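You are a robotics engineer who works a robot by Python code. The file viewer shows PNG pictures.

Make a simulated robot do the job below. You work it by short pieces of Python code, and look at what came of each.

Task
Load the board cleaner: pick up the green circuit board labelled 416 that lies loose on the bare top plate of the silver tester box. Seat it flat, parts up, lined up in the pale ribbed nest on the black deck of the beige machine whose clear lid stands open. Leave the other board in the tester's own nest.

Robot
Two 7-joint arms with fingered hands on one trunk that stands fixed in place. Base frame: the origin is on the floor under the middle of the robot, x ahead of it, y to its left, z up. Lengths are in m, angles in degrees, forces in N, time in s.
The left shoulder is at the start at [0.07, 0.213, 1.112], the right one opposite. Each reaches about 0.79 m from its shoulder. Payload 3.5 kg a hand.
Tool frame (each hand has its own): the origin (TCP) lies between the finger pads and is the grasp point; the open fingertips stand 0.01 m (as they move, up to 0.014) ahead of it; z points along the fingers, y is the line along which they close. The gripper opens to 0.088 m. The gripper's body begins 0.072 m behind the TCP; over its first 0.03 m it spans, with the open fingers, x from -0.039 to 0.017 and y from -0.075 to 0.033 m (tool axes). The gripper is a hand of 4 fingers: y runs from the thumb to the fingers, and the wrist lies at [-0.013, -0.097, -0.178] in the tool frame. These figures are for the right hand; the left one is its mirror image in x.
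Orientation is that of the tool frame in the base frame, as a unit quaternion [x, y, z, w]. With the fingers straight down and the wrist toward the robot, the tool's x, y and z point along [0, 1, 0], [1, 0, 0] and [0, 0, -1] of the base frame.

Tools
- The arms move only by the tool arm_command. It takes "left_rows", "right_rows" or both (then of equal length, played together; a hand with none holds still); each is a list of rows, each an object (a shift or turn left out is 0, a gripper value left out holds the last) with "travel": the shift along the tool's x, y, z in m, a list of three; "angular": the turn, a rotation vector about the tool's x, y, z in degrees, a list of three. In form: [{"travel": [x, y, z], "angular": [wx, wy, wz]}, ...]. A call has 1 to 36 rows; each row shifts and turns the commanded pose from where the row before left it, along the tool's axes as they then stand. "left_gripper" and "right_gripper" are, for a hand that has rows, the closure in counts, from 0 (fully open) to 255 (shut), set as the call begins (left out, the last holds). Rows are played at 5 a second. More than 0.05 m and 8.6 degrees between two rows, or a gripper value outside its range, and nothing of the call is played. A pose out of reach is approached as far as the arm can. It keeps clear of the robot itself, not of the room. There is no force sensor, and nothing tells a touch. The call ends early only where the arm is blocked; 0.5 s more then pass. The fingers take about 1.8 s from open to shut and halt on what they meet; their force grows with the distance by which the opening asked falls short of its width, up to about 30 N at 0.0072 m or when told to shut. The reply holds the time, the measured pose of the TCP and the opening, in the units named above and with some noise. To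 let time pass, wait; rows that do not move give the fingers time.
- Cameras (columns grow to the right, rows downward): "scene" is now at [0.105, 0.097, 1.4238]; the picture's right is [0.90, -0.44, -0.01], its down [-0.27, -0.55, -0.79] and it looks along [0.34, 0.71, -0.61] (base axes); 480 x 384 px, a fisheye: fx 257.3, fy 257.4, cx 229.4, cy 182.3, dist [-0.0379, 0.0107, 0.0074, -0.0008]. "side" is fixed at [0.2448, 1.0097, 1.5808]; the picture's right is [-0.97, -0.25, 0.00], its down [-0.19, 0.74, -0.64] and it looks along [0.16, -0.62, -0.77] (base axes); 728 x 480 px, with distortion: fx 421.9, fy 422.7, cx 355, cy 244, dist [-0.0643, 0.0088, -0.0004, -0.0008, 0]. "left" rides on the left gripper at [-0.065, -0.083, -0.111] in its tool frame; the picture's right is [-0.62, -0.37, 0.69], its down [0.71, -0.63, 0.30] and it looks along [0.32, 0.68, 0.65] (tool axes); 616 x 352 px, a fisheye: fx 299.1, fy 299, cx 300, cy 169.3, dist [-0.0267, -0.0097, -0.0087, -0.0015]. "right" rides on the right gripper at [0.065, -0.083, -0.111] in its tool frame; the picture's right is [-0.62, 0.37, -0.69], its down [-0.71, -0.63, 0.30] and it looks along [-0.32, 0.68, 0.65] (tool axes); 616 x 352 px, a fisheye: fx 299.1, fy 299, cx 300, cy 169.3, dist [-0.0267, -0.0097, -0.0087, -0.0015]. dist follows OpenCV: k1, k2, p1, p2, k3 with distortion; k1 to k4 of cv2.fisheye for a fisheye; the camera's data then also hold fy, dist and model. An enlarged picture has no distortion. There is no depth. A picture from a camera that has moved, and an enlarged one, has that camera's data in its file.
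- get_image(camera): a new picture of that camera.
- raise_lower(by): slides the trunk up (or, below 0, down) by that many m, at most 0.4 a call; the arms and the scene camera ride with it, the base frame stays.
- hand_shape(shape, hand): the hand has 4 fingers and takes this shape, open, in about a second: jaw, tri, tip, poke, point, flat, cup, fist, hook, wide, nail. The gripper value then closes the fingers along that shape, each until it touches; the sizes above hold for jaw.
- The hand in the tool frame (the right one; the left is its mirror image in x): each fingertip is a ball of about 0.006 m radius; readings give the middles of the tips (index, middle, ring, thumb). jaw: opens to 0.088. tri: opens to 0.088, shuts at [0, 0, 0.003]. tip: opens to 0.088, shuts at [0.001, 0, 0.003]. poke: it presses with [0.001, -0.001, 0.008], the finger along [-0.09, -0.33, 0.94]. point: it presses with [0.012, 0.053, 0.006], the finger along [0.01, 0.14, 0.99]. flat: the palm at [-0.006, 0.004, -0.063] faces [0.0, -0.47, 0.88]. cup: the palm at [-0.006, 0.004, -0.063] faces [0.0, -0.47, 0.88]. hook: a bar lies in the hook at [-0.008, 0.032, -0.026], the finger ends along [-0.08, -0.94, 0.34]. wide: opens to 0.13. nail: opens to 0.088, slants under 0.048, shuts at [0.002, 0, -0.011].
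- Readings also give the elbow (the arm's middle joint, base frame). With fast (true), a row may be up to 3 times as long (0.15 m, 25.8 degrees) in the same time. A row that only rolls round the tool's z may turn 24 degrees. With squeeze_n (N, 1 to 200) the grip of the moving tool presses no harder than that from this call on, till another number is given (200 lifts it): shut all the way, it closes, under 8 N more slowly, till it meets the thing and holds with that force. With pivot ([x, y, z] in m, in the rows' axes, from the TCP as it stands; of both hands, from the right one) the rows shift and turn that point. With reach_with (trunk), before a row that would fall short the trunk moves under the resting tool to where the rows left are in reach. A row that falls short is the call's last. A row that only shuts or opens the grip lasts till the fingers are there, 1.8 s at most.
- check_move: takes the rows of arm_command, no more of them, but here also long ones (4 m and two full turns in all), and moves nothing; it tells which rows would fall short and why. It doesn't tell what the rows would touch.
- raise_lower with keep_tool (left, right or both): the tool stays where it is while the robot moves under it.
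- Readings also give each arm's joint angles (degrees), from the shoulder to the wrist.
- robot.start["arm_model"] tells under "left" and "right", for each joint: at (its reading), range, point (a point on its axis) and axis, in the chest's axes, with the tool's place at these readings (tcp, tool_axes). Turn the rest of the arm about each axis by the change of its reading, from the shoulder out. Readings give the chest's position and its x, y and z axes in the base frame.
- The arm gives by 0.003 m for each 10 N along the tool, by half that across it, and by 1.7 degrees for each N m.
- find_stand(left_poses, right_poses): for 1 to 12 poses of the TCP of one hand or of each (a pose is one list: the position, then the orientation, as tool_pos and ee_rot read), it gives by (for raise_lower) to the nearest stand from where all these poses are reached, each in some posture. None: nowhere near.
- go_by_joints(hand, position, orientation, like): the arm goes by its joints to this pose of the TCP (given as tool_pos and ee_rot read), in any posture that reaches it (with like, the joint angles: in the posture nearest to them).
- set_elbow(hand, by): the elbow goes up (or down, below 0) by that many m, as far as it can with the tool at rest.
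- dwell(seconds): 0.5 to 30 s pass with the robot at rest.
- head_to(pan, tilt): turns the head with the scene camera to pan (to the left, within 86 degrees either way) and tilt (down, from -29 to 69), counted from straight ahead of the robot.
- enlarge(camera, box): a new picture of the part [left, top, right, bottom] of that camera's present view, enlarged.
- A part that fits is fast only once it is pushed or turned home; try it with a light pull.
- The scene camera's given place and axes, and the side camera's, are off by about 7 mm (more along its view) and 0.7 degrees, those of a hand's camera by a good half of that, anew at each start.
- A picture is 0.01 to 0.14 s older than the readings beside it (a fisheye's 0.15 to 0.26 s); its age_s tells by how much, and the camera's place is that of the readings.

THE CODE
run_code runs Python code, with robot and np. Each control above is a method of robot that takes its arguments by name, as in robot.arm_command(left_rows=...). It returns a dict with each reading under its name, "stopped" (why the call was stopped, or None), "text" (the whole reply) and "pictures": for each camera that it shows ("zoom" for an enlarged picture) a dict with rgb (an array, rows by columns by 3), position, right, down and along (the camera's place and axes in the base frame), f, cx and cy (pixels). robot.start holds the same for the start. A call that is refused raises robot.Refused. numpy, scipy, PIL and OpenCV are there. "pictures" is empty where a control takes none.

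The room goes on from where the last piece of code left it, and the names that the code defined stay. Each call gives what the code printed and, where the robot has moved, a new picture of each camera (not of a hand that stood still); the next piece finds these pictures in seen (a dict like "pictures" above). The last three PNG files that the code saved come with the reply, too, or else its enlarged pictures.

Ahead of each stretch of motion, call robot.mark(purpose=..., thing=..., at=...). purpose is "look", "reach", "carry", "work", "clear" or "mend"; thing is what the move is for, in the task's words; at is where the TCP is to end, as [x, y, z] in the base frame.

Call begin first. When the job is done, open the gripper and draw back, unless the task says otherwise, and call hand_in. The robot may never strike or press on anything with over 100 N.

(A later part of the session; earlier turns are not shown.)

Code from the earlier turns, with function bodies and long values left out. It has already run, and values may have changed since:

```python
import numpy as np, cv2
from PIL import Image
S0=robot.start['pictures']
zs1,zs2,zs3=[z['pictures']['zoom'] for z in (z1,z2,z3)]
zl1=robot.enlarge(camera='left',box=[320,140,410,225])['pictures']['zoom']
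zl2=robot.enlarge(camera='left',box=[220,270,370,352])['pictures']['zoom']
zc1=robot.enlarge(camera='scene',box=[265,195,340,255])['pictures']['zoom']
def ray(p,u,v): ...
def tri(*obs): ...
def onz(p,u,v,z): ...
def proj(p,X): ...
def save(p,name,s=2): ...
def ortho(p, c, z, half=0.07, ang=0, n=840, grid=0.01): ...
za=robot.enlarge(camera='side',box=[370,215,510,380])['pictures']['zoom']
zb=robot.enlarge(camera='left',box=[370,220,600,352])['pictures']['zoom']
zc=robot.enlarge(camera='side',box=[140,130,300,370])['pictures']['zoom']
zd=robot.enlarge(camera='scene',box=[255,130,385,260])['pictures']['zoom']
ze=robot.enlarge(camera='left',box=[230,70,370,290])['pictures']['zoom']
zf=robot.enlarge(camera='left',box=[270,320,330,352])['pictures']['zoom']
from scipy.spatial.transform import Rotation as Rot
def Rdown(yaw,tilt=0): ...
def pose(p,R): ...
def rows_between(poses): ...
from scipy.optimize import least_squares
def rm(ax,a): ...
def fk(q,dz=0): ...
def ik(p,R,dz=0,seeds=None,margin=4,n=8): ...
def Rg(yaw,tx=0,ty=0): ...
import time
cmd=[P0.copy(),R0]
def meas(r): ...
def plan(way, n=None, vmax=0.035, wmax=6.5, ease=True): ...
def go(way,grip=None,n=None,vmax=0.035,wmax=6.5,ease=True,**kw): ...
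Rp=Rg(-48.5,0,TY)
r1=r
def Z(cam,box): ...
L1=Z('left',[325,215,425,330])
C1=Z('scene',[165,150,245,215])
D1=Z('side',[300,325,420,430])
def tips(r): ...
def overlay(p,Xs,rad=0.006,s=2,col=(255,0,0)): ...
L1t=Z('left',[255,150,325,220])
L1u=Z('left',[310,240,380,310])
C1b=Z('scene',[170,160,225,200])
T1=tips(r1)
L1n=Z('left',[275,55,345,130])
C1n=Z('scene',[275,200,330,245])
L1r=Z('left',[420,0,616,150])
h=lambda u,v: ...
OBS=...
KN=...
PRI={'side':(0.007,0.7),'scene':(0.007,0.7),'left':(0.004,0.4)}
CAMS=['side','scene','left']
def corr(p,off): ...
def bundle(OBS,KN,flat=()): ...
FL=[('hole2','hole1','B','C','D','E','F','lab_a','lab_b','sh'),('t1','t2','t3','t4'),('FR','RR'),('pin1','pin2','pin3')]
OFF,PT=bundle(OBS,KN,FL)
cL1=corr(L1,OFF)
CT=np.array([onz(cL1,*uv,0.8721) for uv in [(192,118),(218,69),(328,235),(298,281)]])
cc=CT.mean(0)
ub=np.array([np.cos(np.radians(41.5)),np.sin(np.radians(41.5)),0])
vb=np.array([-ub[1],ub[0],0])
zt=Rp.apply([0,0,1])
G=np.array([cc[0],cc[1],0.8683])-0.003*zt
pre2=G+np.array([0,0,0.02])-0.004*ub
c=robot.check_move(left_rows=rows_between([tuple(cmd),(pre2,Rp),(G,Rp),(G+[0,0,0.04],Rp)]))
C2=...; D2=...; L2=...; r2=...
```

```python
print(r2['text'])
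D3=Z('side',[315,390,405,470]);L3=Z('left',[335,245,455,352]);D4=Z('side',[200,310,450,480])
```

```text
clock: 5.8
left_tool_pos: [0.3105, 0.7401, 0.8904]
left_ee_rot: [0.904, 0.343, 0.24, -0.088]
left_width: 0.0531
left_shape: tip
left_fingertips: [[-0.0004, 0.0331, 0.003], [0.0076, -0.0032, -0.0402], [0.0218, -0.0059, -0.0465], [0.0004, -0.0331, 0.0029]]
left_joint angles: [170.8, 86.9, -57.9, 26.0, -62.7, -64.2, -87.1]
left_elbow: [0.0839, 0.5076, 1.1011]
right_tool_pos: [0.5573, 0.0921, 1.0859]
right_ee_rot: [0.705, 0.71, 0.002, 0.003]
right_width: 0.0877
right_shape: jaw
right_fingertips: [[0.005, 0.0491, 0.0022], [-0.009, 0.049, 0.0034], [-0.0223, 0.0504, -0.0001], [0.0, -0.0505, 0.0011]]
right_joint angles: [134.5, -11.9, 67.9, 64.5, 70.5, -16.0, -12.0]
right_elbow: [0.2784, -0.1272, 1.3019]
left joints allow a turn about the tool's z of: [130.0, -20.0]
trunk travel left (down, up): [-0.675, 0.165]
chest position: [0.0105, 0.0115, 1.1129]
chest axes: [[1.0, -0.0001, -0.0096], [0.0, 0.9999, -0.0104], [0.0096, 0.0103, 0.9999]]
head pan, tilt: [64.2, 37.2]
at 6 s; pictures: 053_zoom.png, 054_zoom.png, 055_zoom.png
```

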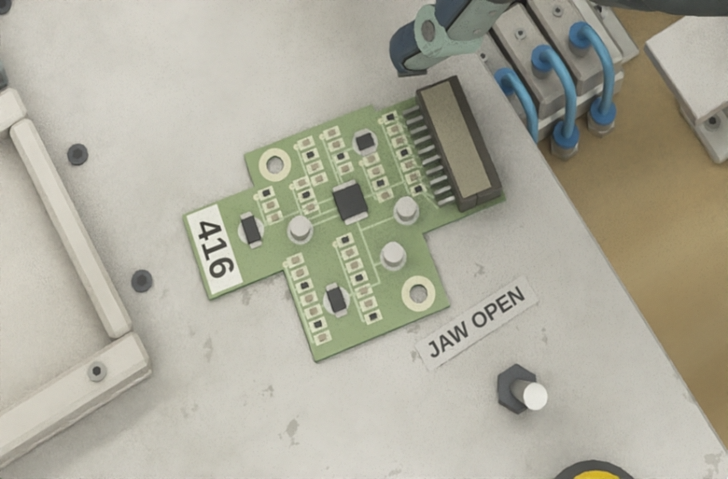

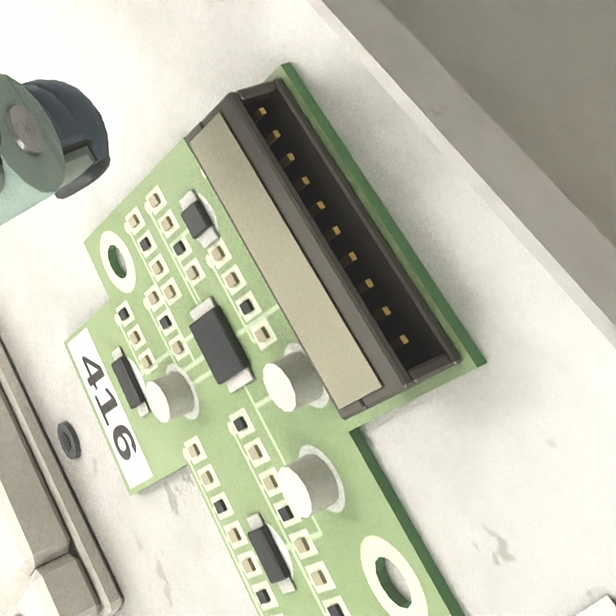

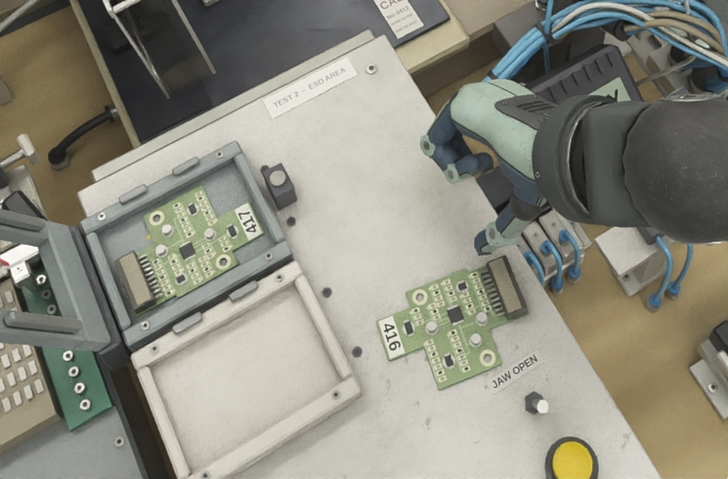

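```python
for p in (D2,D3,D4): p['cam']='side'
for p in (L2,L3): p['cam']='left'
C2['cam']='scene'
OBS.update({
'n_hole2':[(L3,394,581),(D3,418,294),(C2,122,240)],
'n_hole1':[(L3,117,261),(D3,274,164)],
'n_E':[(L3,473,361),(D3,506,199),(C2,106,285)],
'n_F':[(L3,281,65),(C2,166,304)],
'n_D':[(L3,349,431),(D3,425,232)],
'n_lab_b':[(L3,130,492),(D3,209,298)],
'n_lab_a':[(L3,66,343),(D3,183,215)],
'n_sh':[(L3,84,243),(D3,245,154)],
'n_t1':[(L3,191,143),(D3,421,92)],'n_t2':[(L3,219,112),(D3,447,83)],'n_t3':[(L3,382,387),(D3,486,190)],'n_t4':[(L3,339,409),(D3,459,199)],
'scr3':[(L3,68,440),(D3,141,281),(zs1,227,461),(zl2,229,566)],
})
OBS['scr']+=[(D3,77,154)]
FL2=[FL[0]+('n_hole2','n_hole1','n_E','n_F','n_D','n_lab_b','n_lab_a','n_sh'),FL[1]+('n_t1','n_t2','n_t3','n_t4'),FL[2],FL[3]]
T2=tips(r2)
KN2=KN+[(T2[0],L2,160,102,4),(T2[3],D2,472,290,3),(T2[3],C2,183,249,2)]
OFF,PT=bundle(OBS,KN2,FL2)
def rigid(A,B):
    a=A[:,:2]-A[:,:2].mean(0);b=B[:,:2]-B[:,:2].mean(0)
    th=np.arctan2((a[:,0]*b[:,1]-a[:,1]*b[:,0]).sum(),(a*b).sum());Rm=np.array([[np.cos(th),-np.sin(th)],[np.sin(th),np.cos(th)]])
    t=B[:,:2].mean(0)-Rm@A[:,:2].mean(0);return np.degrees(th),Rm,t,(A[:,:2]@Rm.T+t-B[:,:2])*1000
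ks=['hole2','hole1','E','F','D','lab_b','lab_a','sh','t1','t2','t3','t4']
th,Rm,t,e=rigid(np.array([PT[k] for k in ks]),np.array([PT['n_'+k] for k in ks]));print(th,e.round(1))
cL3=corr(L3,OFF);zt_=PT['n_t1'][2]
CT=np.array([onz(cL3,*uv,zt_) for uv in [(187,140),(233,92),(407,388),(343,416)]]);print(CT,CT.mean(0),Rm@cc[:2]+t)
```

```text
hole2 [0.3136 0.7869 0.8615] [[1.0, -6.6], [-1.2, 2.6], [-0.2, 2.3], [1.6, -0.3]]
hole1 [0.3635 0.7678 0.8614] [[0.7, 0.6], [-1.2, -0.4], [0.4, -0.2], [0.2, 0.6]]
B [0.3341 0.8132 0.8615] [[1.5, -2.7], [0.3, 2.5], [-0.9, -0.6]]
C [0.3041 0.7868 0.8615] [[2.1, -5.0], [-1.1, 1.5], [-0.5, -1.9]]
D [0.3171 0.7715 0.8616] [[2.2, -4.1], [-1.3, 3.0]]
E [0.298  0.7539 0.8614] [[1.0, -3.7], [-0.6, 1.8], [-0.1, -1.3]]
F [0.3214 0.7273 0.8613] [[0.7, -1.3], [-0.7, -0.2], [-0.5, -0.8]]
lab_b [0.3672 0.8081 0.8615] [[3.8, -2.7], [-0.6, 0.4], [-1.2, -1.1], [-0.5, 1.0]]
lab_a [0.3831 0.79   0.8612] [[0.3, -1.1], [-1.3, 0.3], [-0.1, 0.1]]
sh [0.3729 0.7679 0.8615] [[-0.8, 0.9], [1.9, -0.1]]
t1 [0.3293 0.7376 0.8704] [[3.7, -0.8], [-1.4, 0.1]]
t2 [0.3237 0.732  0.8705] [[2.7, -1.9], [-1.5, 0.9]]
t3 [0.3024 0.7556 0.8705] [[2.3, -2.5], [-1.4, 1.5]]
t4 [0.3083 0.7613 0.8706] [[2.5, -4.8], [-1.5, 3.4]]
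scr [0.3789 0.8107 0.8611] [[0.7, -3.9], [-0.4, 0.6], [-1.8, 0.1], [-0.0, 0.6], [0.0, -0.1], [0.3, 0.1]]
scr2 [0.3966 0.6584 0.8601] [[0.1, -1.5], [-0.3, 0.8], [-0.0, -0.9]]
pin1 [0.6277 0.5242 0.7803] [[-0.4, -0.3], [0.5, 1.0], [0.9, -0.6], [-0.8, 0.2], [-0.5, 0.8]]
pin2 [0.6121 0.5399 0.7803] [[-0.2, -0.9], [0.4, -0.3], [0.1, 0.2], [0.0, 1.0], [-0.9, 0.4]]
pin3 [0.5965 0.5555 0.7803] [[-0.8, -0.6], [0.2, 0.3], [-0.1, 1.1], [-0.3, 0.3], [-0.6, 0.1]]
FR [0.5929 0.4491 0.7641] [[0.4, -0.7], [0.0, 1.5], [-0.4, -0.2], [1.0, -0.9]]
RR [0.6474 0.5022 0.7642] [[0.2, 1.3], [1.4, -1.2], [0.0, 0.9]]
y1 [0.1798 0.5905 0.7804] [[-0.7, -0.2], [0.2, 1.4], [0.7, 0.2]]
y2 [0.1797 0.6843 0.7939] [[-0.8, -2.0], [1.1, 3.6], [-1.2, -0.2]]
ps1 [0.19   0.4265 0.8778] [[0.6, 0.0], [-0.2, -0.3]]
ps2 [0.1704 0.4003 0.8771] [[0.5, -0.0], [-0.1, -0.2]]
bs1 [0.2895 0.3864 0.8542] [[0.9, 0.3], [-0.4, -0.7]]
bs2 [0.2699 0.407  0.8551] [[-0.7, -0.2], [0.3, 0.5]]
c1 [0.2785 0.4915 0.8603] [[0.5, 0.3], [0.8, -0.2], [-0.5, 0.5]]
c2 [0.2591 0.5116 0.8603] [[0.1, -0.0], [-0.1, -0.1], [0.1, -0.0]]
n_hole2 [0.2743 0.8227 0.8612] [[-1.7, 2.5], [0.7, -1.8], [0.3, 0.6]]
n_hole1 [0.3226 0.799  0.8612] [[-1.6, 1.2], [0.7, -0.7]]
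n_E [0.2559 0.7911 0.8613] [[-0.1, 3.7], [0.3, -4.0], [1.2, 0.6]]
n_F [0.2762 0.762  0.8614] [[-1.2, 1.0], [-0.3, 3.2]]
n_D [0.2764 0.8063 0.8613] [[0.4, 1.1], [-0.4, -1.5]]
n_lab_b [0.3308 0.8383 0.8612] [[-1.3, 1.6], [0.4, -1.4]]
n_lab_a [0.3441 0.8191 0.8612] [[-1.9, 0.9], [0.7, -0.5]]
n_sh [0.3316 0.7985 0.8613] [[-0.8, 0.8], [0.4, -0.6]]
n_t1 [0.2856 0.7713 0.8702] [[-0.9, 1.8], [0.5, -1.3]]
n_t2 [0.2789 0.7665 0.8702] [[-0.9, 3.2], [0.6, -2.9]]
n_t3 [0.2612 0.7929 0.8699] [[-4.0, 3.9], [2.0, -2.7]]
n_t4 [0.2681 0.7976 0.87  ] [[-3.1, 2.1], [1.5, -1.1]]
scr3 [0.3508 0.8388 0.8601] [[-0.5, 1.0], [0.1, -0.6], [0.2, 0.5], [1.2, -0.7]]
known [2.8 7.6]
known [-10.5   5.4]
known [ 0.9 -2.3]
known [-0.8 -2.7]
known [-3.2  0.1]
known [ 5.3 -1.5]
known [ 0.7 -3.8]
known [1.3 3. ]
side [ 0.1 -5.8 -5.5] [-0.13 -0.33  0.3 ]
scene [-4.  -0.6  1.7] [-0.41 -0.01  0.5 ]
left [-2.2 -3.2 -8.2] [-0.14  0.15  0.56]
-5.521240644913264 [[ 0.5 -0.1]
 [-0.1 -0.4]
 [ 0.2  0.1]
 [ 0.6  0.5]
 [ 0.3  0.5]
 [-0.7  0.1]
 [ 0.1 -0.2]
 [ 0.3 -0.7]
 [ 0.   0.5]
 [ 0.6  0.4]
 [-0.6 -0.5]
 [-1.2 -0.2]]
[[0.2861 0.7708 0.8702]
 [0.2753 0.7631 0.8702]
 [0.2567 0.7908 0.8702]
 [0.267  0.7977 0.8702]] [0.2713 0.7806 0.8702] [0.2708 0.7815]
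at 6 s; pictures: none, as the robot has not moved
```

```python
qa=np.array(r1['left_joint angles']);qb=np.array(r2['left_joint angles'])
pa,pb=fk(qa)[0],fk(qb)[0];print(pa,meas(r1)[0],pb,meas(r2)[0])
for s in (.25,.5,.75): print((1000*(fk(qa+(qb-qa)*s)[0]-(pa+(pb-pa)*s))).round(1))
pk=np.array([0.2705,0.780,0.870]);t0=time.time()
for yaw in (-54,-46):
  for ty in (30,38,45):
    for dz in (0,-0.08):
        a=ik(pk,Rg(yaw,0,ty),dz,seeds=[qb,np.array([130,85,0,25,-50,-80,-90.])],margin=1)[0]
        print(yaw,ty,dz,round(a[0],1),a[1].round())
print(time.time()-t0)
for yaw in (-54,-46):
  for ty in (30,38,45):
    c=robot.check_move(left_rows=rows_between([tuple(cmd),(cmd[0]+[0,0,0.02],Rp),(pk+[0,0,0.035],Rg(yaw,0,ty)),(pk,Rg(yaw,0,ty))]));print(yaw,ty,c['text'].split('\n')[0])
```

```text
[0.284  0.7146 0.9246] [0.2825 0.7152 0.928 ] [0.3118 0.7398 0.8908] [0.3105 0.7401 0.8904]
[ 3.7  2.9 -2.5]
[ 5.1  4.1 -3. ]
[ 3.9  3.2 -2. ]
-54 30 0 5.4 [ 169.   91.  -34.   19.   -2.  -84. -147.]
-54 30 -0.08 1.7 [ 149.   85.  -13.   11.   -0.  -94. -143.]
-54 38 0 0.0 [ 115.   95.   22.   23.  -16.  -80. -142.]
-54 38 -0.08 0.0 [  86.   92.   55.   12.  -35.  -90. -118.]
-54 45 0 0.0 [ 114.   99.   22.   27.  -31.  -75. -135.]
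-54 45 -0.08 0.0 [ 102.   96.   39.   16.  -49.  -84. -112.]
-46 30 0 0.0 [  97.   93.   33.   23.  -27.  -76. -120.]
-46 30 -0.08 0.0 [ 119.   89.   17.    8.  -39.  -90. -103.]
-46 38 0 0.0 [ 102.   96.   22.   26.  -47.  -66. -111.]
-46 38 -0.08 0.0 [ 94.  94.  39.  13. -59. -80. -93.]
-46 45 0 0.0 [ 101.   98.   17.   28.  -57.  -57. -109.]
-46 45 -0.08 0.0 [ 94.  96.  31.  15. -70. -67. -88.]
10.360408782958984
-54 30 left hand would fall short: row 2, 3 (row 2: the arm is stretched; short by 0.016 m and 2.0 degrees; no clear posture reaches the last pose from here; it does with the tool turned by [21.0, 15.0, 15.0] degrees about the base axes; with reach_with the robot looks for a place from which the rows are in reach)
-54 38 left hand would fall short: row 3 (row 3: joint 1 at its end (1 is at the shoulder); short by 0.01 m and 0.0 degrees; the last pose is in reach with the trunk moved by -0.05 m; with reach_with the robot looks for a place from which the rows are in reach)
-54 45 every row is in reach
-46 30 every row is in reach
-46 38 every row is in reach
-46 45 every row is in reach
at 6 s; pictures: scene, side
```

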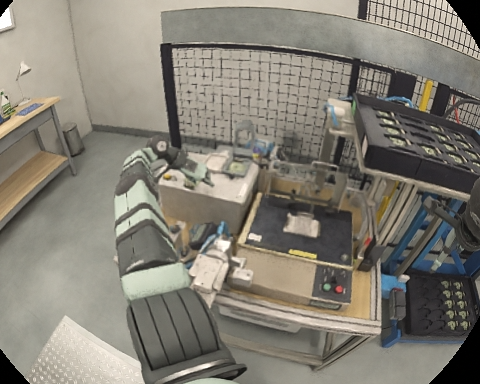

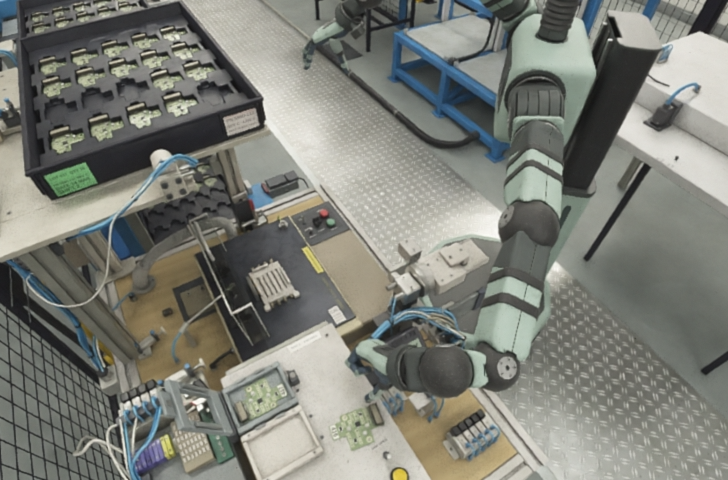

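```python
print('plug',*tri((corr(dict(S0['side'],cam='side'),OFF),283,224),(corr(dict(S0['left'],cam='left'),OFF),415,104),(corr(dict(S0['scene'],cam='scene'),OFF),345,257)))
pl=np.array([0.599,0.49,0.773])
for yaw,ty in ((-54,42),(-52,40),(-50,40),(-50,36)):
    Ra=Rg(yaw,0,ty);Rb=Rg(45+yaw+54,0,ty)
    base=[tuple(cmd),(np.array([0.295,0.755,0.905]),Rg(-49,0,34)),(pk+[0,0,0.025],Ra),(pk,Ra)]
    for nm,ex in (('margin',[(pk+[-0.004,0.008,-0.004],Ra)]),('carry',[(pk+[0,0,0.03],Ra),((0.36,0.68,0.915),Rg(-20,0,ty)),((0.48,0.55,0.895),Rg(20,0,ty)),(pl+[-0.01,-0.01,0.04],Rb),(pl,Rb),(pl+[0.008,0,-0.004],Rb)])):
        c=robot.check_move(left_rows=rows_between(base+ex));print(yaw,ty,nm,c['text'].split('\n')[0])
```

```text
plug [0.6247 0.3295 0.7635] [np.float64(1.0), np.float64(0.5), np.float64(1.1)]
-54 42 margin left hand would fall short: row 4 (row 4: joint 1 at its end (1 is at the shoulder); short by 0.007 m and 0.0 degrees; the last pose is in reach with the trunk moved by -0.05 m; with reach_with the robot looks for a place from which the rows are in reach)
-54 42 carry left hand would fall short: row 9 (row 9: the arm is stretched; short by 0.005 m and 0.0 degrees; the last pose is in reach with the trunk moved by -0.05 m; with reach_with the robot looks for a place from which the rows are in reach)
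-52 40 margin left hand would fall short: row 4 (row 4: the arm is stretched; short by 0.004 m and 0.0 degrees; the last pose is in reach with the trunk moved by -0.05 m; with reach_with the robot looks for a place from which the rows are in reach)
-52 40 carry left hand would fall short: row 9 (row 9: the arm is stretched; short by 0.006 m and 0.0 degrees; the last pose is in reach with the trunk moved by -0.05 m; with reach_with the robot looks for a place from which the rows are in reach)
-50 40 margin every row is in reach
-50 40 carry left hand would fall short: row 9 (row 9: the arm is stretched; short by 0.01 m and 0.0 degrees; the last pose is in reach with the trunk moved by -0.05 m; with reach_with the robot looks for a place from which the rows are in reach)
-50 36 margin left hand would fall short: row 4 (row 4: joint 1 at its end (1 is at the shoulder); short by 0.006 m and 0.0 degrees; the last pose is in reach with the trunk moved by -0.05 m; with reach_with the robot looks for a place from which the rows are in reach)
-50 36 carry every row is in reach
at 6 s; pictures: scene, side
```

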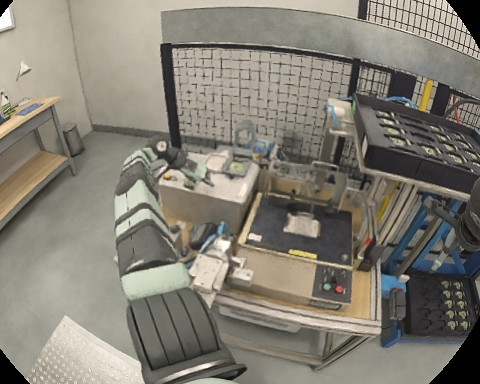

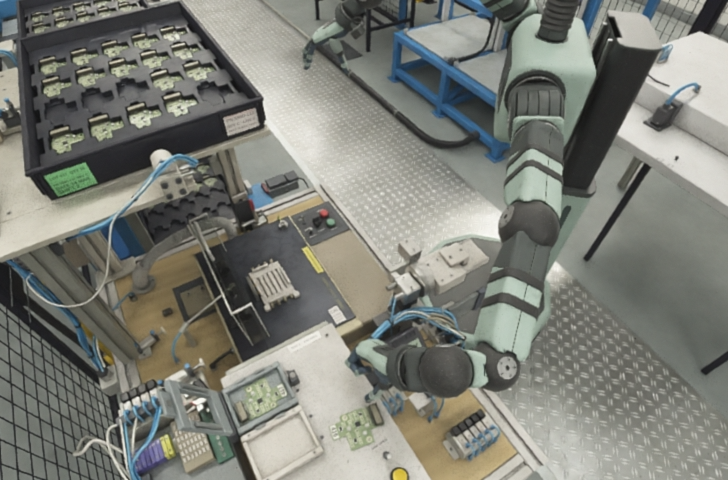

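```python
TY=40;YAW=-51
Rp=Rg(YAW,0,TY)
ub=np.array([np.cos(np.radians(36)),np.sin(np.radians(36)),0]);vb=np.array([-ub[1],ub[0],0])
pre3=pk+np.array([0,0,0.036])-0.002*ub
way=[(np.array([0.298,0.752,0.904]),Rg(-49,0,34)),(pre3,Rp)]
c=robot.check_move(left_rows=rows_between(plan(way,n=8)));print(c['text'])
if 'every row is in reach' in c['text']:
    robot.mark(purpose='reach',thing='green circuit board 416',at=[float(v) for v in pre3])
    r=go(way,n=8);print(r['left_joint angles'])
    r3=robot.raise_lower(by=-0.05,keep_tool='left');print(r3['text'])
```

```text
every row is in reach
left fingertips at the last pose, as now bent (base frame): [[0.29, 0.752, 0.904], [0.25, 0.766, 0.942], [0.253, 0.772, 0.955], [0.248, 0.803, 0.904]]
rows 8 stopped None pos [0.2694 0.7778 0.906 ] err mm [ 0.5 -1.   0. ] rot err [-0.21 -0.26  0.05] w 0.0531
[164.6, 97.3, -26.3, 8.2, -49.4, -85.8, -108.8]
clock: 9.4
left_tool_pos: [0.2685, 0.7784, 0.9068]
left_ee_rot: [0.886, 0.314, 0.322, -0.112]
left_width: 0.0531
left_shape: tip
left_fingertips: [[-0.0004, 0.0331, 0.003], [0.0076, -0.0032, -0.0402], [0.0218, -0.0059, -0.0465], [0.0004, -0.0331, 0.0029]]
left_joint angles: [163.0, 93.4, -19.8, 5.9, -52.0, -91.6, -102.2]
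left_elbow: [0.0896, 0.5066, 1.0298]
right_tool_pos: [0.5558, 0.0924, 1.0392]
right_ee_rot: [0.705, 0.71, 0.002, 0.003]
right_width: 0.0877
right_shape: jaw
right_fingertips: [[0.005, 0.0491, 0.0022], [-0.009, 0.049, 0.0034], [-0.0223, 0.0504, -0.0001], [0.0, -0.0505, 0.0011]]
right_joint angles: [134.5, -12.0, 67.8, 64.2, 70.5, -16.1, -12.1]
right_elbow: [0.2786, -0.124, 1.2501]
trunk travel left (down, up): [-0.624, 0.216]
chest position: [0.0099, 0.0111, 1.0627]
chest axes: [[1.0, -0.0001, -0.0093], [0.0, 0.9999, -0.0104], [0.0093, 0.0104, 0.9999]]
head pan, tilt: [64.2, 37.2]
at 9 s; pictures: scene, right, left, side
```

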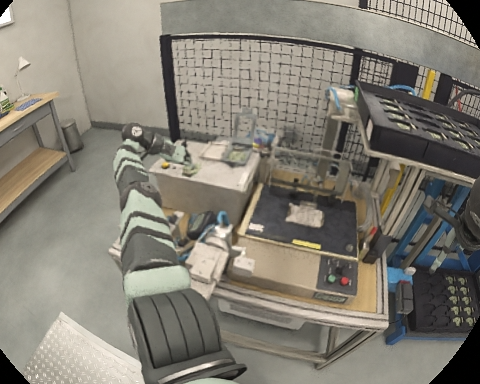

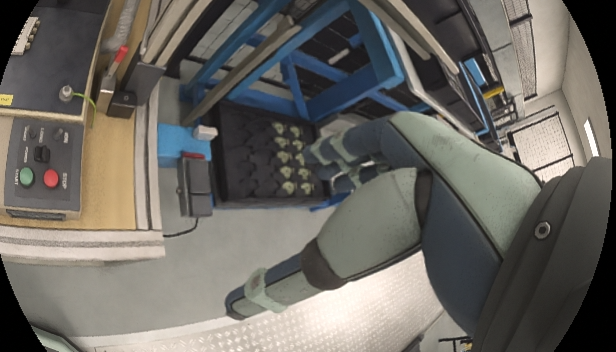

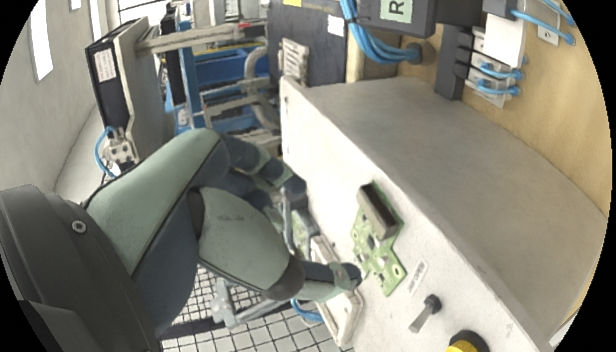

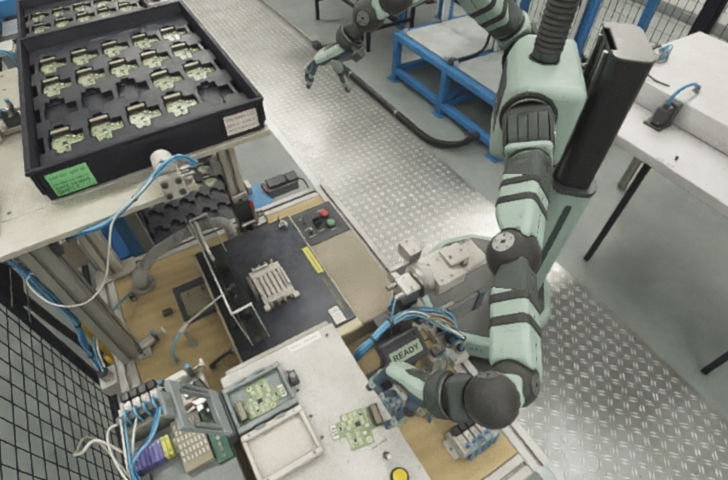

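```python
L4=Z('left',[330,175,435,300]);D5=Z('side',[325,365,425,455]);C4=Z('scene',[160,135,215,185])
for p,c in ((L4,'left'),(D5,'side'),(C4,'scene')): p['cam']=c
T3=tips(r3)
ks=[k for k in PT if k.startswith('n_')]
im=overlay(corr(L4,OFF),[PT[k] for k in ks],rad=0.0004);Image.fromarray(im).save('a.png')
Image.fromarray(overlay(corr(D5,OFF),T3[[0,3]])).save('b.png')
Image.fromarray(overlay(corr(C4,OFF),T3[[0,3]])).save('c.png')
```

```text
at 9 s; pictures: a.png, b.png, c.png
```

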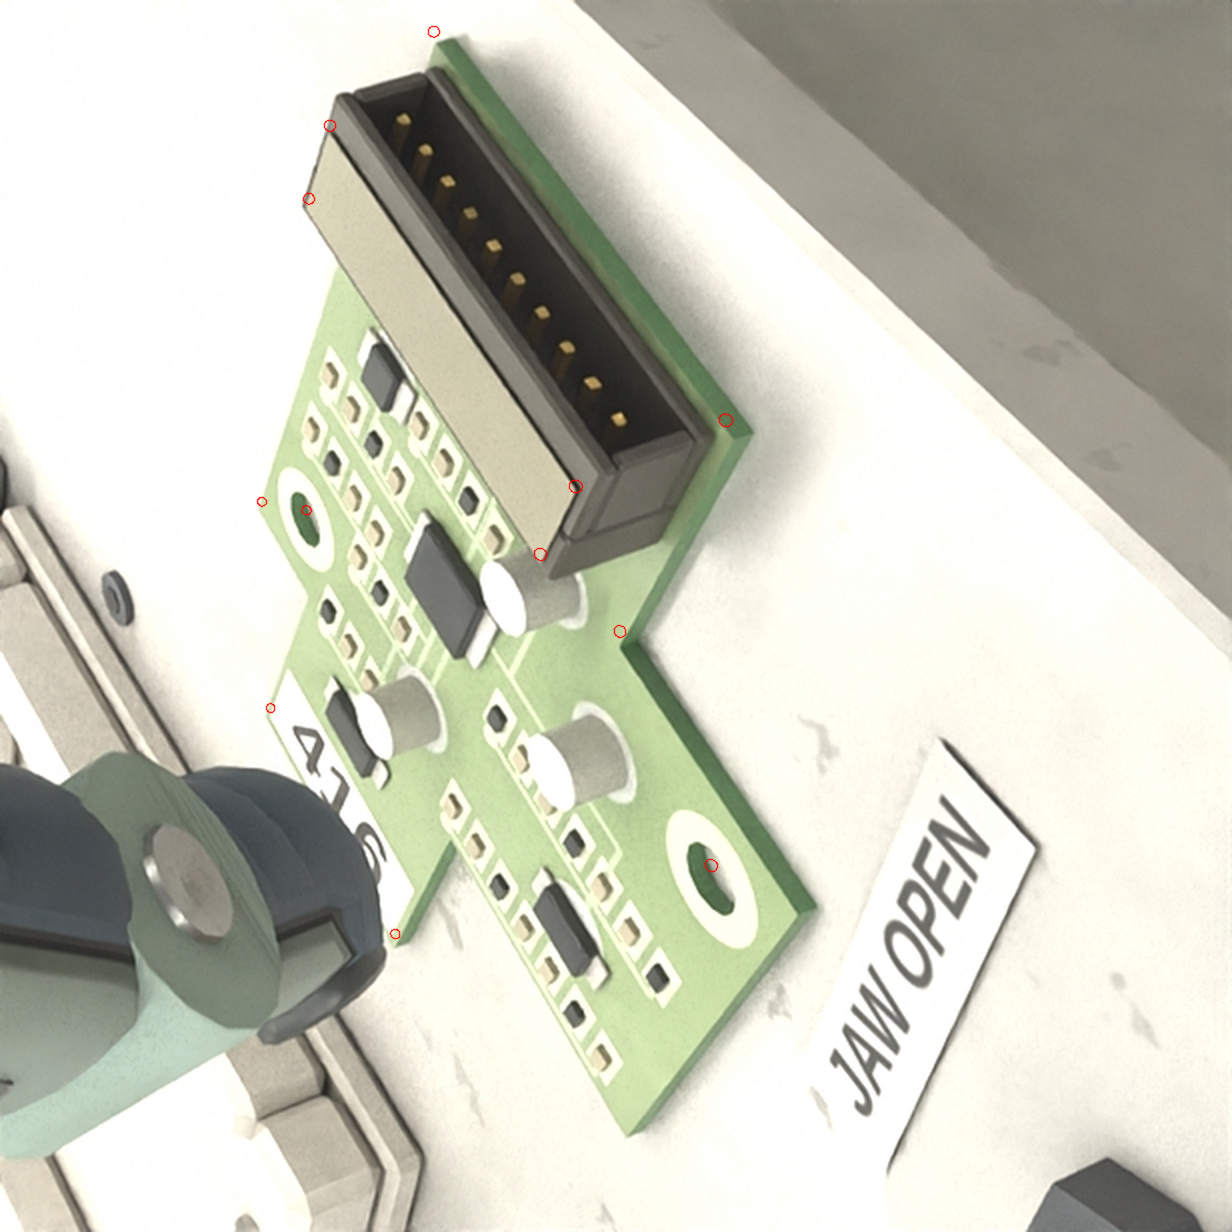

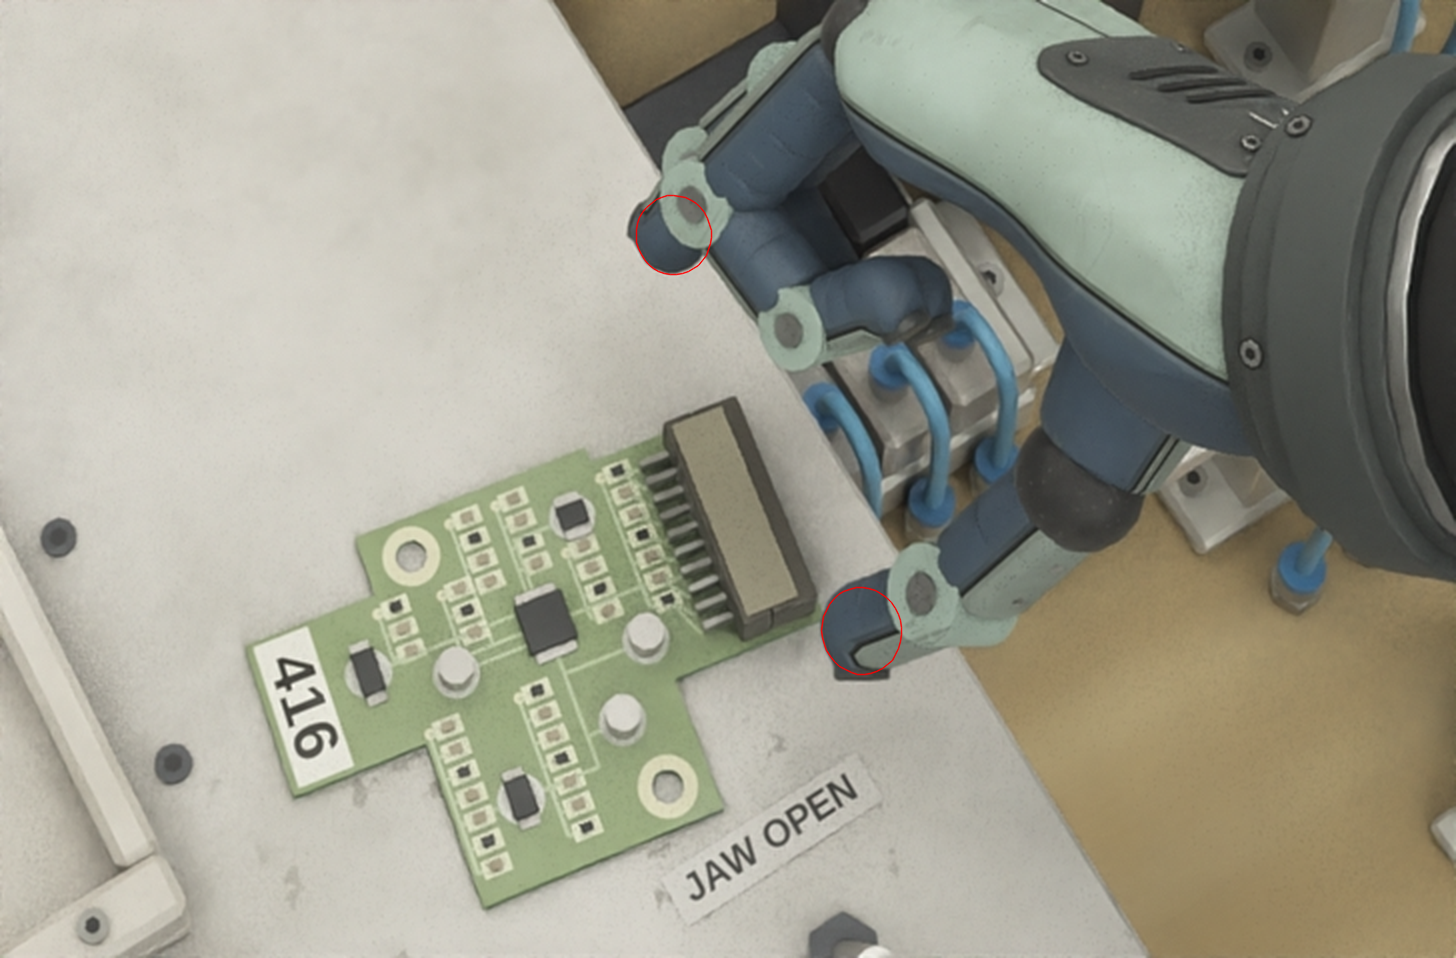

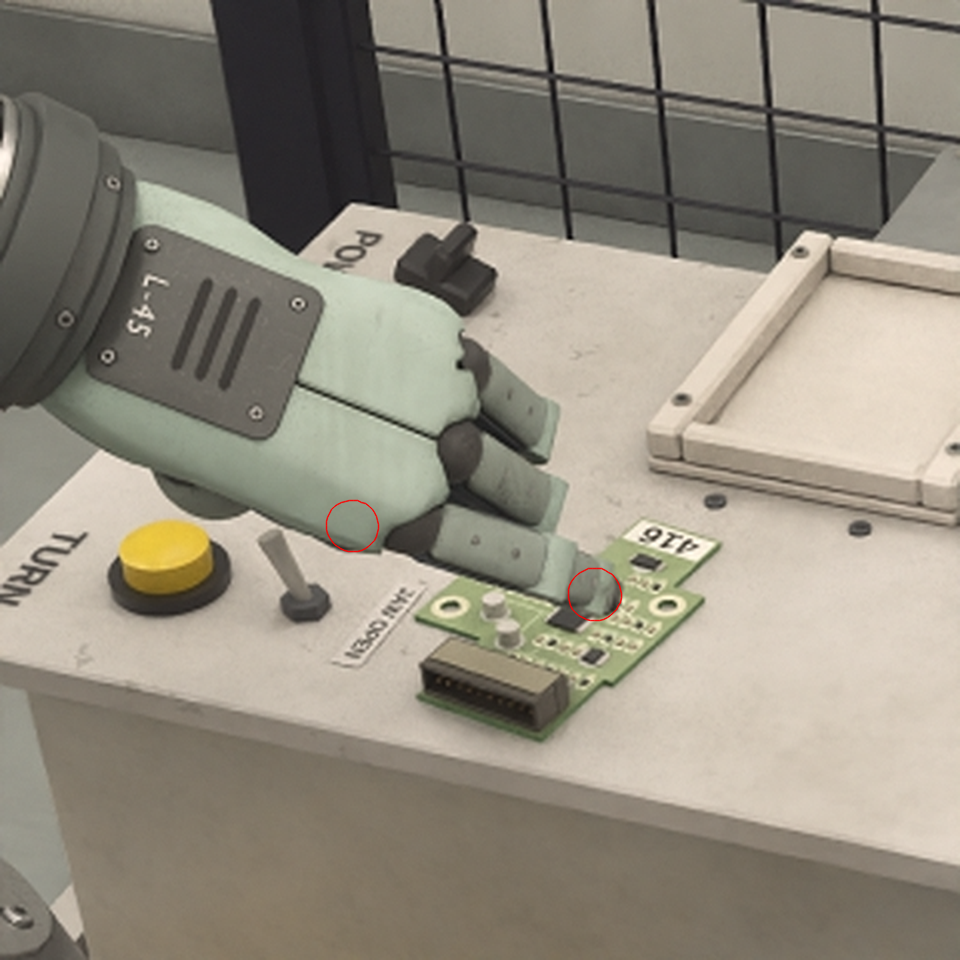

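```python
def vkey(p): return (p['cam'],)+tuple(np.round(p['position'],2)) if p['cam']!='side' else None
def corr2(p,off,vo=None):
    o=off[p['cam']].copy()
    if vo is not None and vkey(p) in vo: o=o+vo[vkey(p)]
    return corr(p,{p['cam']:o})
def bundle2(OBS,KN,flat=(),show=True):
    names=list(OBS);X0=np.array([PT[k] if k in PT else tri(*[(corr(o[0],OFF),)+tuple(o[1:]) for o in OBS[k]])[0] for k in names])
    pics={}
    for i,k in enumerate(names):
        for p,u,v in OBS[k]: pics.setdefault(id(p),[p,[],[],[]]);pics[id(p)][1].append(i);pics[id(p)][2].append((u,v));pics[id(p)][3].append(np.hypot(1.3,p['f']/np.linalg.norm(X0[i]-p['position'])*0.00025))
    vks=sorted({vkey(v[0]) for v in pics.values()}-{None});nv=len(vks)
    def unpack(x): return {c:x[6*i:6*i+6] for i,c in enumerate(CAMS)},{k:x[18+6*i:24+6*i] for i,k in enumerate(vks)},x[18+6*nv:].reshape(-1,3)
    def f(x,show=False):
        off,vo,X=unpack(x);res=[];cc={}
        def C(p):
            if id(p) not in cc: cc[id(p)]=corr2(p,off,vo)
            return cc[id(p)]
        for p,idx,uv,sg in pics.values():
            e=proj(C(p),X[idx])-np.array(uv);res+=list((e/np.array(sg)[:,None]).ravel())
            if show: print(p['cam'],vkey(p),'rms',np.sqrt((e**2).mean()).round(2),'max',np.abs(e).max().round(1),names[idx[np.abs(e).max(1).argmax()]])
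        for P,p,u,v,s in KN:
            e=proj(corr(p,off) if p['cam']=='left' else C(p),P)[0]-[u,v];res+=list(e/s)
            if show: print('known',p['cam'],e.round(1))
        for c in CAMS: res+=list(off[c][:3]/PRI[c][0]/np.array([.6,.6,1.2]))+list(off[c][3:]/np.radians(PRI[c][1])*1.5)
        for k in vks: res+=list(vo[k][:3]/0.0005)+list(vo[k][3:]/np.radians(0.08))
        for g in flat:
            zz=np.array([X[names.index(k)][2] for k in g]);res+=list((zz-zz.mean())/0.0002)
        return np.array(res)
    s=least_squares(f,np.r_[np.concatenate([OFF[c] for c in CAMS]),np.zeros(6*nv),X0.ravel()],x_scale=0.001,loss='soft_l1',max_nfev=25)
    if show: f(s.x,True)
    off,vo,X=unpack(s.x)
    for c in CAMS: print(c,(off[c][:3]*1000).round(1),np.degrees(off[c][3:]).round(2))
    for k in vks: print(k,(vo[k][:3]*1000).round(1),np.degrees(vo[k][3:]).round(2))
    return off,vo,dict(zip(names,X))
add={'n_hole2':[(L4,*h(712,878)),(D5,*h(667,787)),(C4,*h(450,605))],'n_hole1':[(L4,*h(306,519)),(D5,*h(411,556)),(C4,*h(667,604))],
'n_E':[(L4,*h(733,438)),(C4,*h(416,695))],'n_F':[(L4,*h(438,43)),(C4,*h(542,737))],'n_D':[(L4,*h(620,646)),(D5,*h(677,679))],
'n_lab_b':[(L4,*h(395,946)),(D5,*h(296,796))],'n_lab_a':[(L4,*h(268,716)),(D5,*h(247,646))],'n_sh':[(L4,*h(259,511)),(D5,*h(357,538))],
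'n_t1':[(L4,*h(304,205)),(D5,*h(671,422))],'n_t2':[(L4,*h(330,130)),(D5,*h(722,404))],'n_t3':[(L4,*h(577,492)),(D5,*h(799,597))],'n_t4':[(L4,*h(541,561)),(D5,*h(748,616))],
'scr':[(D5,*h(58,537)),(C4,*h(860,527))],'scr3':[(L4,*h(116,597)),(D5,*h(173,763)),(C4,*h(715,500))],
'n_B':[(L4,*h(628,1135)),(D5,*h(485,907))],'n_C':[(L4,*h(797,912)),(D5,*h(722,808)),(C4,*h(416,617))]}
for k,v in add.items(): OBS[k]=OBS.get(k,[])+v
FL2[0]=FL2[0]+('n_B','n_C')
KN3=KN2+[(T3[3],D5,*h(861,629),2),(T3[0],D5,*h(670,234),2)]
t0=time.time();OFF,VO,PT=bundle2(OBS,KN3,FL2);print(time.time()-t0)
for k in PT: print(k,PT[k])
```

```text
left ('left', np.float64(0.15), np.float64(0.7), np.float64(0.99)) rms 0.74 max 1.4 t1
side None rms 0.85 max 2.1 t1
left ('left', np.float64(0.25), np.float64(0.39), np.float64(1.24)) rms 0.96 max 2.6 hole2
scene ('scene', np.float64(0.1), np.float64(0.1), np.float64(1.42)) rms 0.63 max 1.3 hole2
left ('left', np.float64(0.25), np.float64(0.39), np.float64(1.24)) rms 0.74 max 1.8 lab_a
side None rms 1.33 max 4.0 n_t3
side None rms 0.64 max 1.7 n_t1
scene ('scene', np.float64(0.1), np.float64(0.1), np.float64(1.37)) rms 0.55 max 1.1 n_E
left ('left', np.float64(0.15), np.float64(0.7), np.float64(0.99)) rms 0.23 max 0.3 scr2
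side None rms 0.82 max 1.4 y2
scene ('scene', np.float64(0.1), np.float64(0.1), np.float64(1.42)) rms 0.17 max 0.2 scr2
side None rms 0.62 max 1.5 RR
left ('left', np.float64(0.25), np.float64(0.39), np.float64(1.24)) rms 0.69 max 1.3 RR
scene ('scene', np.float64(0.1), np.float64(0.1), np.float64(1.42)) rms 0.67 max 1.1 pin3
left ('left', np.float64(0.15), np.float64(0.7), np.float64(0.99)) rms 0.46 max 0.8 FR
scene ('scene', np.float64(0.1), np.float64(0.1), np.float64(1.42)) rms 0.75 max 1.3 FR
left ('left', np.float64(0.15), np.float64(0.7), np.float64(0.99)) rms 0.5 max 1.2 y2
side None rms 0.38 max 0.8 bs2
left ('left', np.float64(0.25), np.float64(0.39), np.float64(1.24)) rms 0.44 max 1.2 y2
left ('left', np.float64(0.17), np.float64(0.73), np.float64(0.96)) rms 1.06 max 3.4 n_E
scene ('scene', np.float64(0.1), np.float64(0.1), np.float64(1.42)) rms 0.87 max 1.9 n_F
left ('left', np.float64(0.12), np.float64(0.77), np.float64(0.95)) rms 32.66 max 152.3 scr3
known left [1.1 3.9]
known left [-12.7   4.8]
known side [ 0.4 -2.7]
known scene [-0.7 -2.9]
known scene [-3.   0.1]
known left [ 4.4 -3.5]
known side [-0.4 -4.1]
known scene [1.6 2.7]
known side [-0.7  0.4]
known side [ 0.8 -0.1]
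side [-0.6 -3.9 -5.2] [-0.   -0.27  0.22]
scene [-2.8 -1.3  3. ] [-0.47 -0.1   0.47]
left [-2.1 -3.  -7.6] [-0.18  0.15  0.44]
('left', np.float64(0.12), np.float64(0.77), np.float64(0.95)) [-0.1 -0.2  0.2] [ 0.01  0.02 -0.03]
('left', np.float64(0.15), np.float64(0.7), np.float64(0.99)) [ 0.3 -0.9  0.2] [-0.01 -0.01 -0.12]
('left', np.float64(0.17), np.float64(0.73), np.float64(0.96)) [-0.4  0.5 -0.9] [ 0.01 -0.02  0.06]
('left', np.float64(0.25), np.float64(0.39), np.float64(1.24)) [-0.  0.  0.] [-0.01  0.    0.1 ]
('scene', np.float64(0.1), np.float64(0.1), np.float64(1.37)) [0. 0. 0.] [-0.02  0.01  0.  ]
('scene', np.float64(0.1), np.float64(0.1), np.float64(1.42)) [-0.  -0.1 -0. ] [ 0.01 -0.01  0.01]
17.209221839904785
hole2 [0.313  0.7866 0.8615]
hole1 [0.363  0.7676 0.8615]
B [0.3335 0.8125 0.8614]
C [0.3036 0.7862 0.8615]
D [0.3166 0.7709 0.8615]
E [0.2975 0.7533 0.8614]
F [0.3209 0.7268 0.8615]
lab_b [0.3667 0.8076 0.8615]
lab_a [0.3826 0.7899 0.8614]
sh [0.3724 0.7678 0.8615]
t1 [0.3289 0.7369 0.8706]
t2 [0.3232 0.7315 0.8706]
t3 [0.3019 0.7549 0.8706]
t4 [0.3078 0.7607 0.8706]
scr [0.3785 0.8105 0.8607]
scr2 [0.3962 0.6582 0.86  ]
pin1 [0.6268 0.5245 0.7808]
pin2 [0.6112 0.5402 0.7808]
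pin3 [0.5956 0.5557 0.7808]
FR [0.5921 0.4496 0.7649]
RR [0.6464 0.5026 0.765 ]
y1 [0.18   0.5903 0.7819]
y2 [0.1798 0.6835 0.7949]
ps1 [0.1902 0.4266 0.8784]
ps2 [0.1706 0.4005 0.8778]
bs1 [0.2893 0.3867 0.8551]
bs2 [0.2698 0.4072 0.856 ]
c1 [0.2785 0.4917 0.861 ]
c2 [0.2591 0.5118 0.861 ]
n_hole2 [0.274  0.8231 0.8614]
n_hole1 [0.3222 0.7995 0.8615]
n_E [0.2556 0.7917 0.8614]
n_F [0.2764 0.7627 0.8614]
n_D [0.2763 0.8069 0.8616]
n_lab_b [0.3302 0.8388 0.8615]
n_lab_a [0.3437 0.8195 0.8615]
n_sh [0.3313 0.799  0.8616]
n_t1 [0.2855 0.7717 0.8706]
n_t2 [0.2785 0.7667 0.8705]
n_t3 [0.2603 0.7929 0.8705]
n_t4 [0.2674 0.7978 0.8705]
scr3 [0.3502 0.8388 0.8608]
n_B [0.2973 0.8469 0.8615]
n_C [0.2651 0.8238 0.8614]
at 9 s; pictures: none, as the robot has not moved
```

```python
OBS['scr3']=[o for o in OBS['scr3'] if o[0] is not L4];OBS['scr']+=[(L4,*h(116,597))]
cL4=corr2(L4,OFF,VO)
CT=np.array([onz(cL4,*h(*uv),0.8705) for uv in [(302,207),(343,93),(606,470),(549,572)]]);print(CT);cc=CT.mean(0)
BY=35.5
ub=np.array([np.cos(np.radians(BY)),np.sin(np.radians(BY)),0]);vb=np.array([-ub[1],ub[0],0])
print(cc,((CT-cc)@np.stack([ub,vb],1)*1000).round(1))
BM={k[2:]:np.array([(PT[k]-cc)@ub,(PT[k]-cc)@vb,PT[k][2]-0.8615]) for k in PT if k.startswith('n_')}
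for k in BM: print(k,(BM[k]*1000).round(1))
Rp=Rg(-52,0,TY)
G=np.array([cc[0],cc[1],0.867])+0.0005*ub-0.003*Rp.apply([0,0,1]);print(G)
c=robot.check_move(left_rows=rows_between(plan([(G,Rp)],n=7))+[{'travel':[0,-0.004,0]}]);print(c['text'])
if 'every row is in reach' in c['text']:
    robot.mark(purpose='reach',thing='green circuit board 416',at=[float(v) for v in G])
    r4=go([(G,Rp)],n=7,grip=122);print(r4['left_joint angles'],tips(r4))
    L5=Z('left',[270,150,400,300]);D6=Z('side',[325,375,415,455]);C5=Z('scene',[165,145,210,185])
```

```text
[[0.2864 0.7717 0.8705]
 [0.2748 0.7644 0.8705]
 [0.2559 0.7913 0.8705]
 [0.2667 0.7984 0.8705]]
[0.271  0.7815 0.8705] [[  6.9 -16.9]
 [ -6.8 -16.1]
 [ -6.5  16.7]
 [  6.3  16.3]]
hole2 [26.6 32.1 -0.1]
hole1 [ 52.2 -15.1   0. ]
E [-6.5 17.2 -0.1]
F [ -6.5 -18.4  -0.1]
D [19.1 17.6  0.1]
lab_b [81.5 12.2 -0. ]
lab_a [ 81.3 -11.3  -0. ]
sh [ 59.3 -20.8   0.1]
t1 [  6.1 -16.4   9.1]
t2 [ -2.4 -16.4   9. ]
t3 [-2.  15.5  9. ]
t4 [ 6.6 15.4  9. ]
B [59.4 38.  -0. ]
C [19.7 37.9 -0.1]
[0.2699 0.7806 0.8693]
every row is in reach
left fingertips at the last pose, as now bent (base frame): [[0.288, 0.756, 0.868], [0.249, 0.771, 0.906], [0.252, 0.777, 0.919], [0.247, 0.808, 0.868]]
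rows 7 stopped None pos [0.2692 0.78   0.8701] err mm [-0.7 -0.6  0.8] rot err [-0.4  -0.22 -0.25] w 0.0443
[152.7, 95.3, -13.8, 10.7, -44.7, -86.2, -112.5] [[0.2878 0.7592 0.8675]
 [0.2518 0.7707 0.9047]
 [0.2551 0.777  0.9197]
 [0.252  0.8046 0.8679]]
at 11 s; pictures: scene, left, side, 081_zoom.png, 082_zoom.png, 083_zoom.png
```

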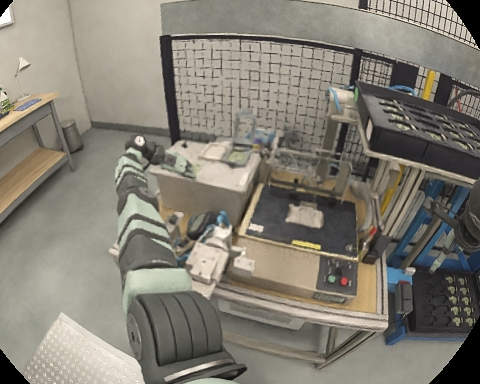

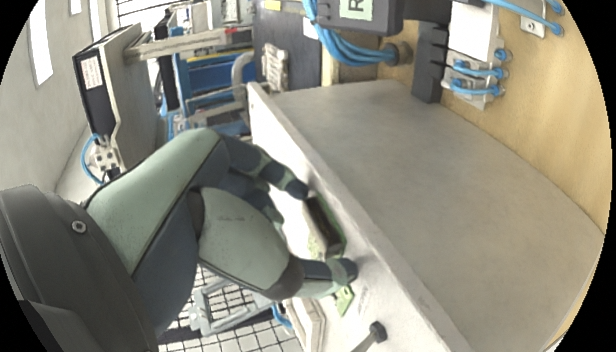

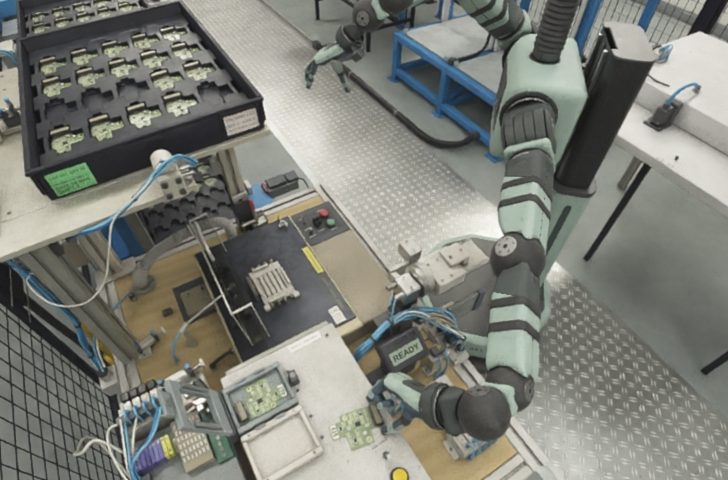

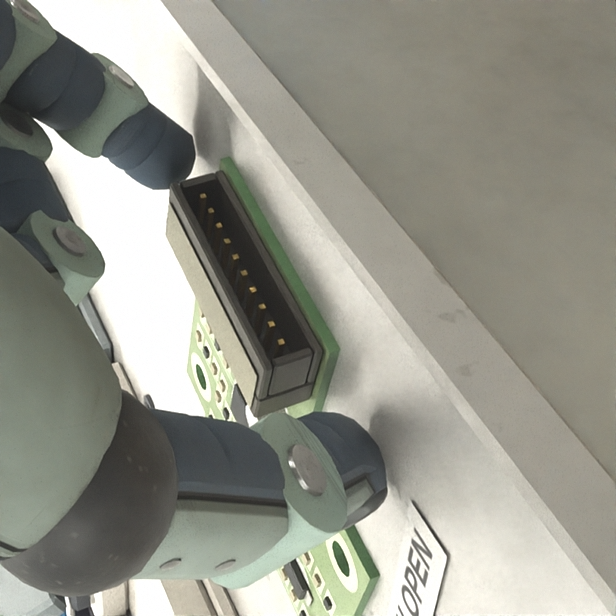

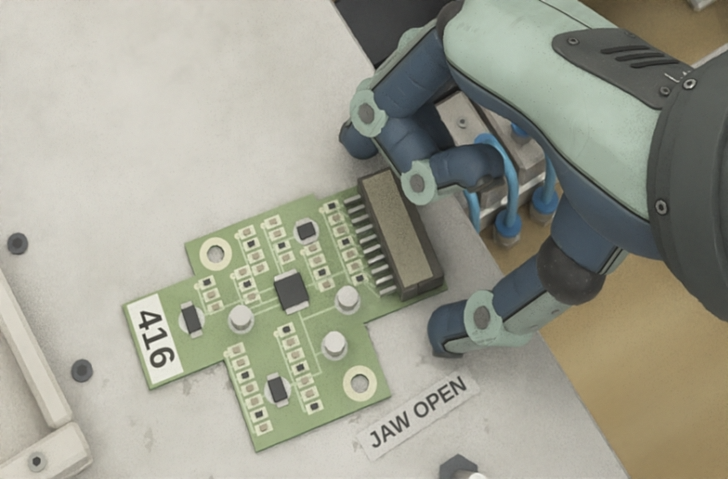

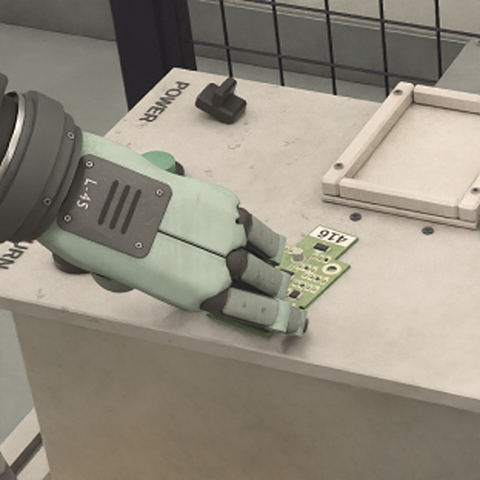

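```python
for p,c in ((L5,'left'),(D6,'side'),(C5,'scene')): p['cam']=c
cL5=corr(L5,OFF);cD6=corr(D6,OFF)
def rel(X): return (np.array([(X-cc)@ub,(X-cc)@vb,X[2]-0.8599])*1000).round(1)
for k,a,b in (('index',(160,152),(359,139)),('thumb',(336,462),(449,325)),('hole2',(341,558),(360,383)),('hole1',(201,377),(215,254)),('C',(370,578),(389,396)),('E',(333,350),(446,288)),('c_ol',(263,368),(443,277)),('c_or',(171,187),(390,169))):
    X,e=tri((cL5,*a),(cD6,*b));print(k,rel(X),e)
print([rel(x) for x in tips(r4)[[0,3]]])
Image.fromarray(overlay(cL5,tips(r4)[[0,3]])).save('a.png')
```

```text
index [  1.8 -28.9   6.6] [np.float64(0.0), np.float64(0.0)]
thumb [-1.8 29.2  6.2] [np.float64(1.1), np.float64(1.1)]
hole2 [26.5 32.4  1.5] [np.float64(0.3), np.float64(0.3)]
hole1 [ 52.3 -14.7   1.6] [np.float64(0.3), np.float64(0.3)]
C [20.2 38.2  1.2] [np.float64(0.2), np.float64(0.2)]
E [-6.1 17.5  0.7] [np.float64(0.3), np.float64(0.3)]
c_ol [-5.1 16.6 10.2] [np.float64(0.1), np.float64(0.1)]
c_or [ -3.1 -17.2   9.4] [np.float64(0.4), np.float64(0.4)]
[array([  0.7, -27.9,   7.6]), array([-2.1, 29.9,  8. ])]
at 11 s; pictures: a.png
```

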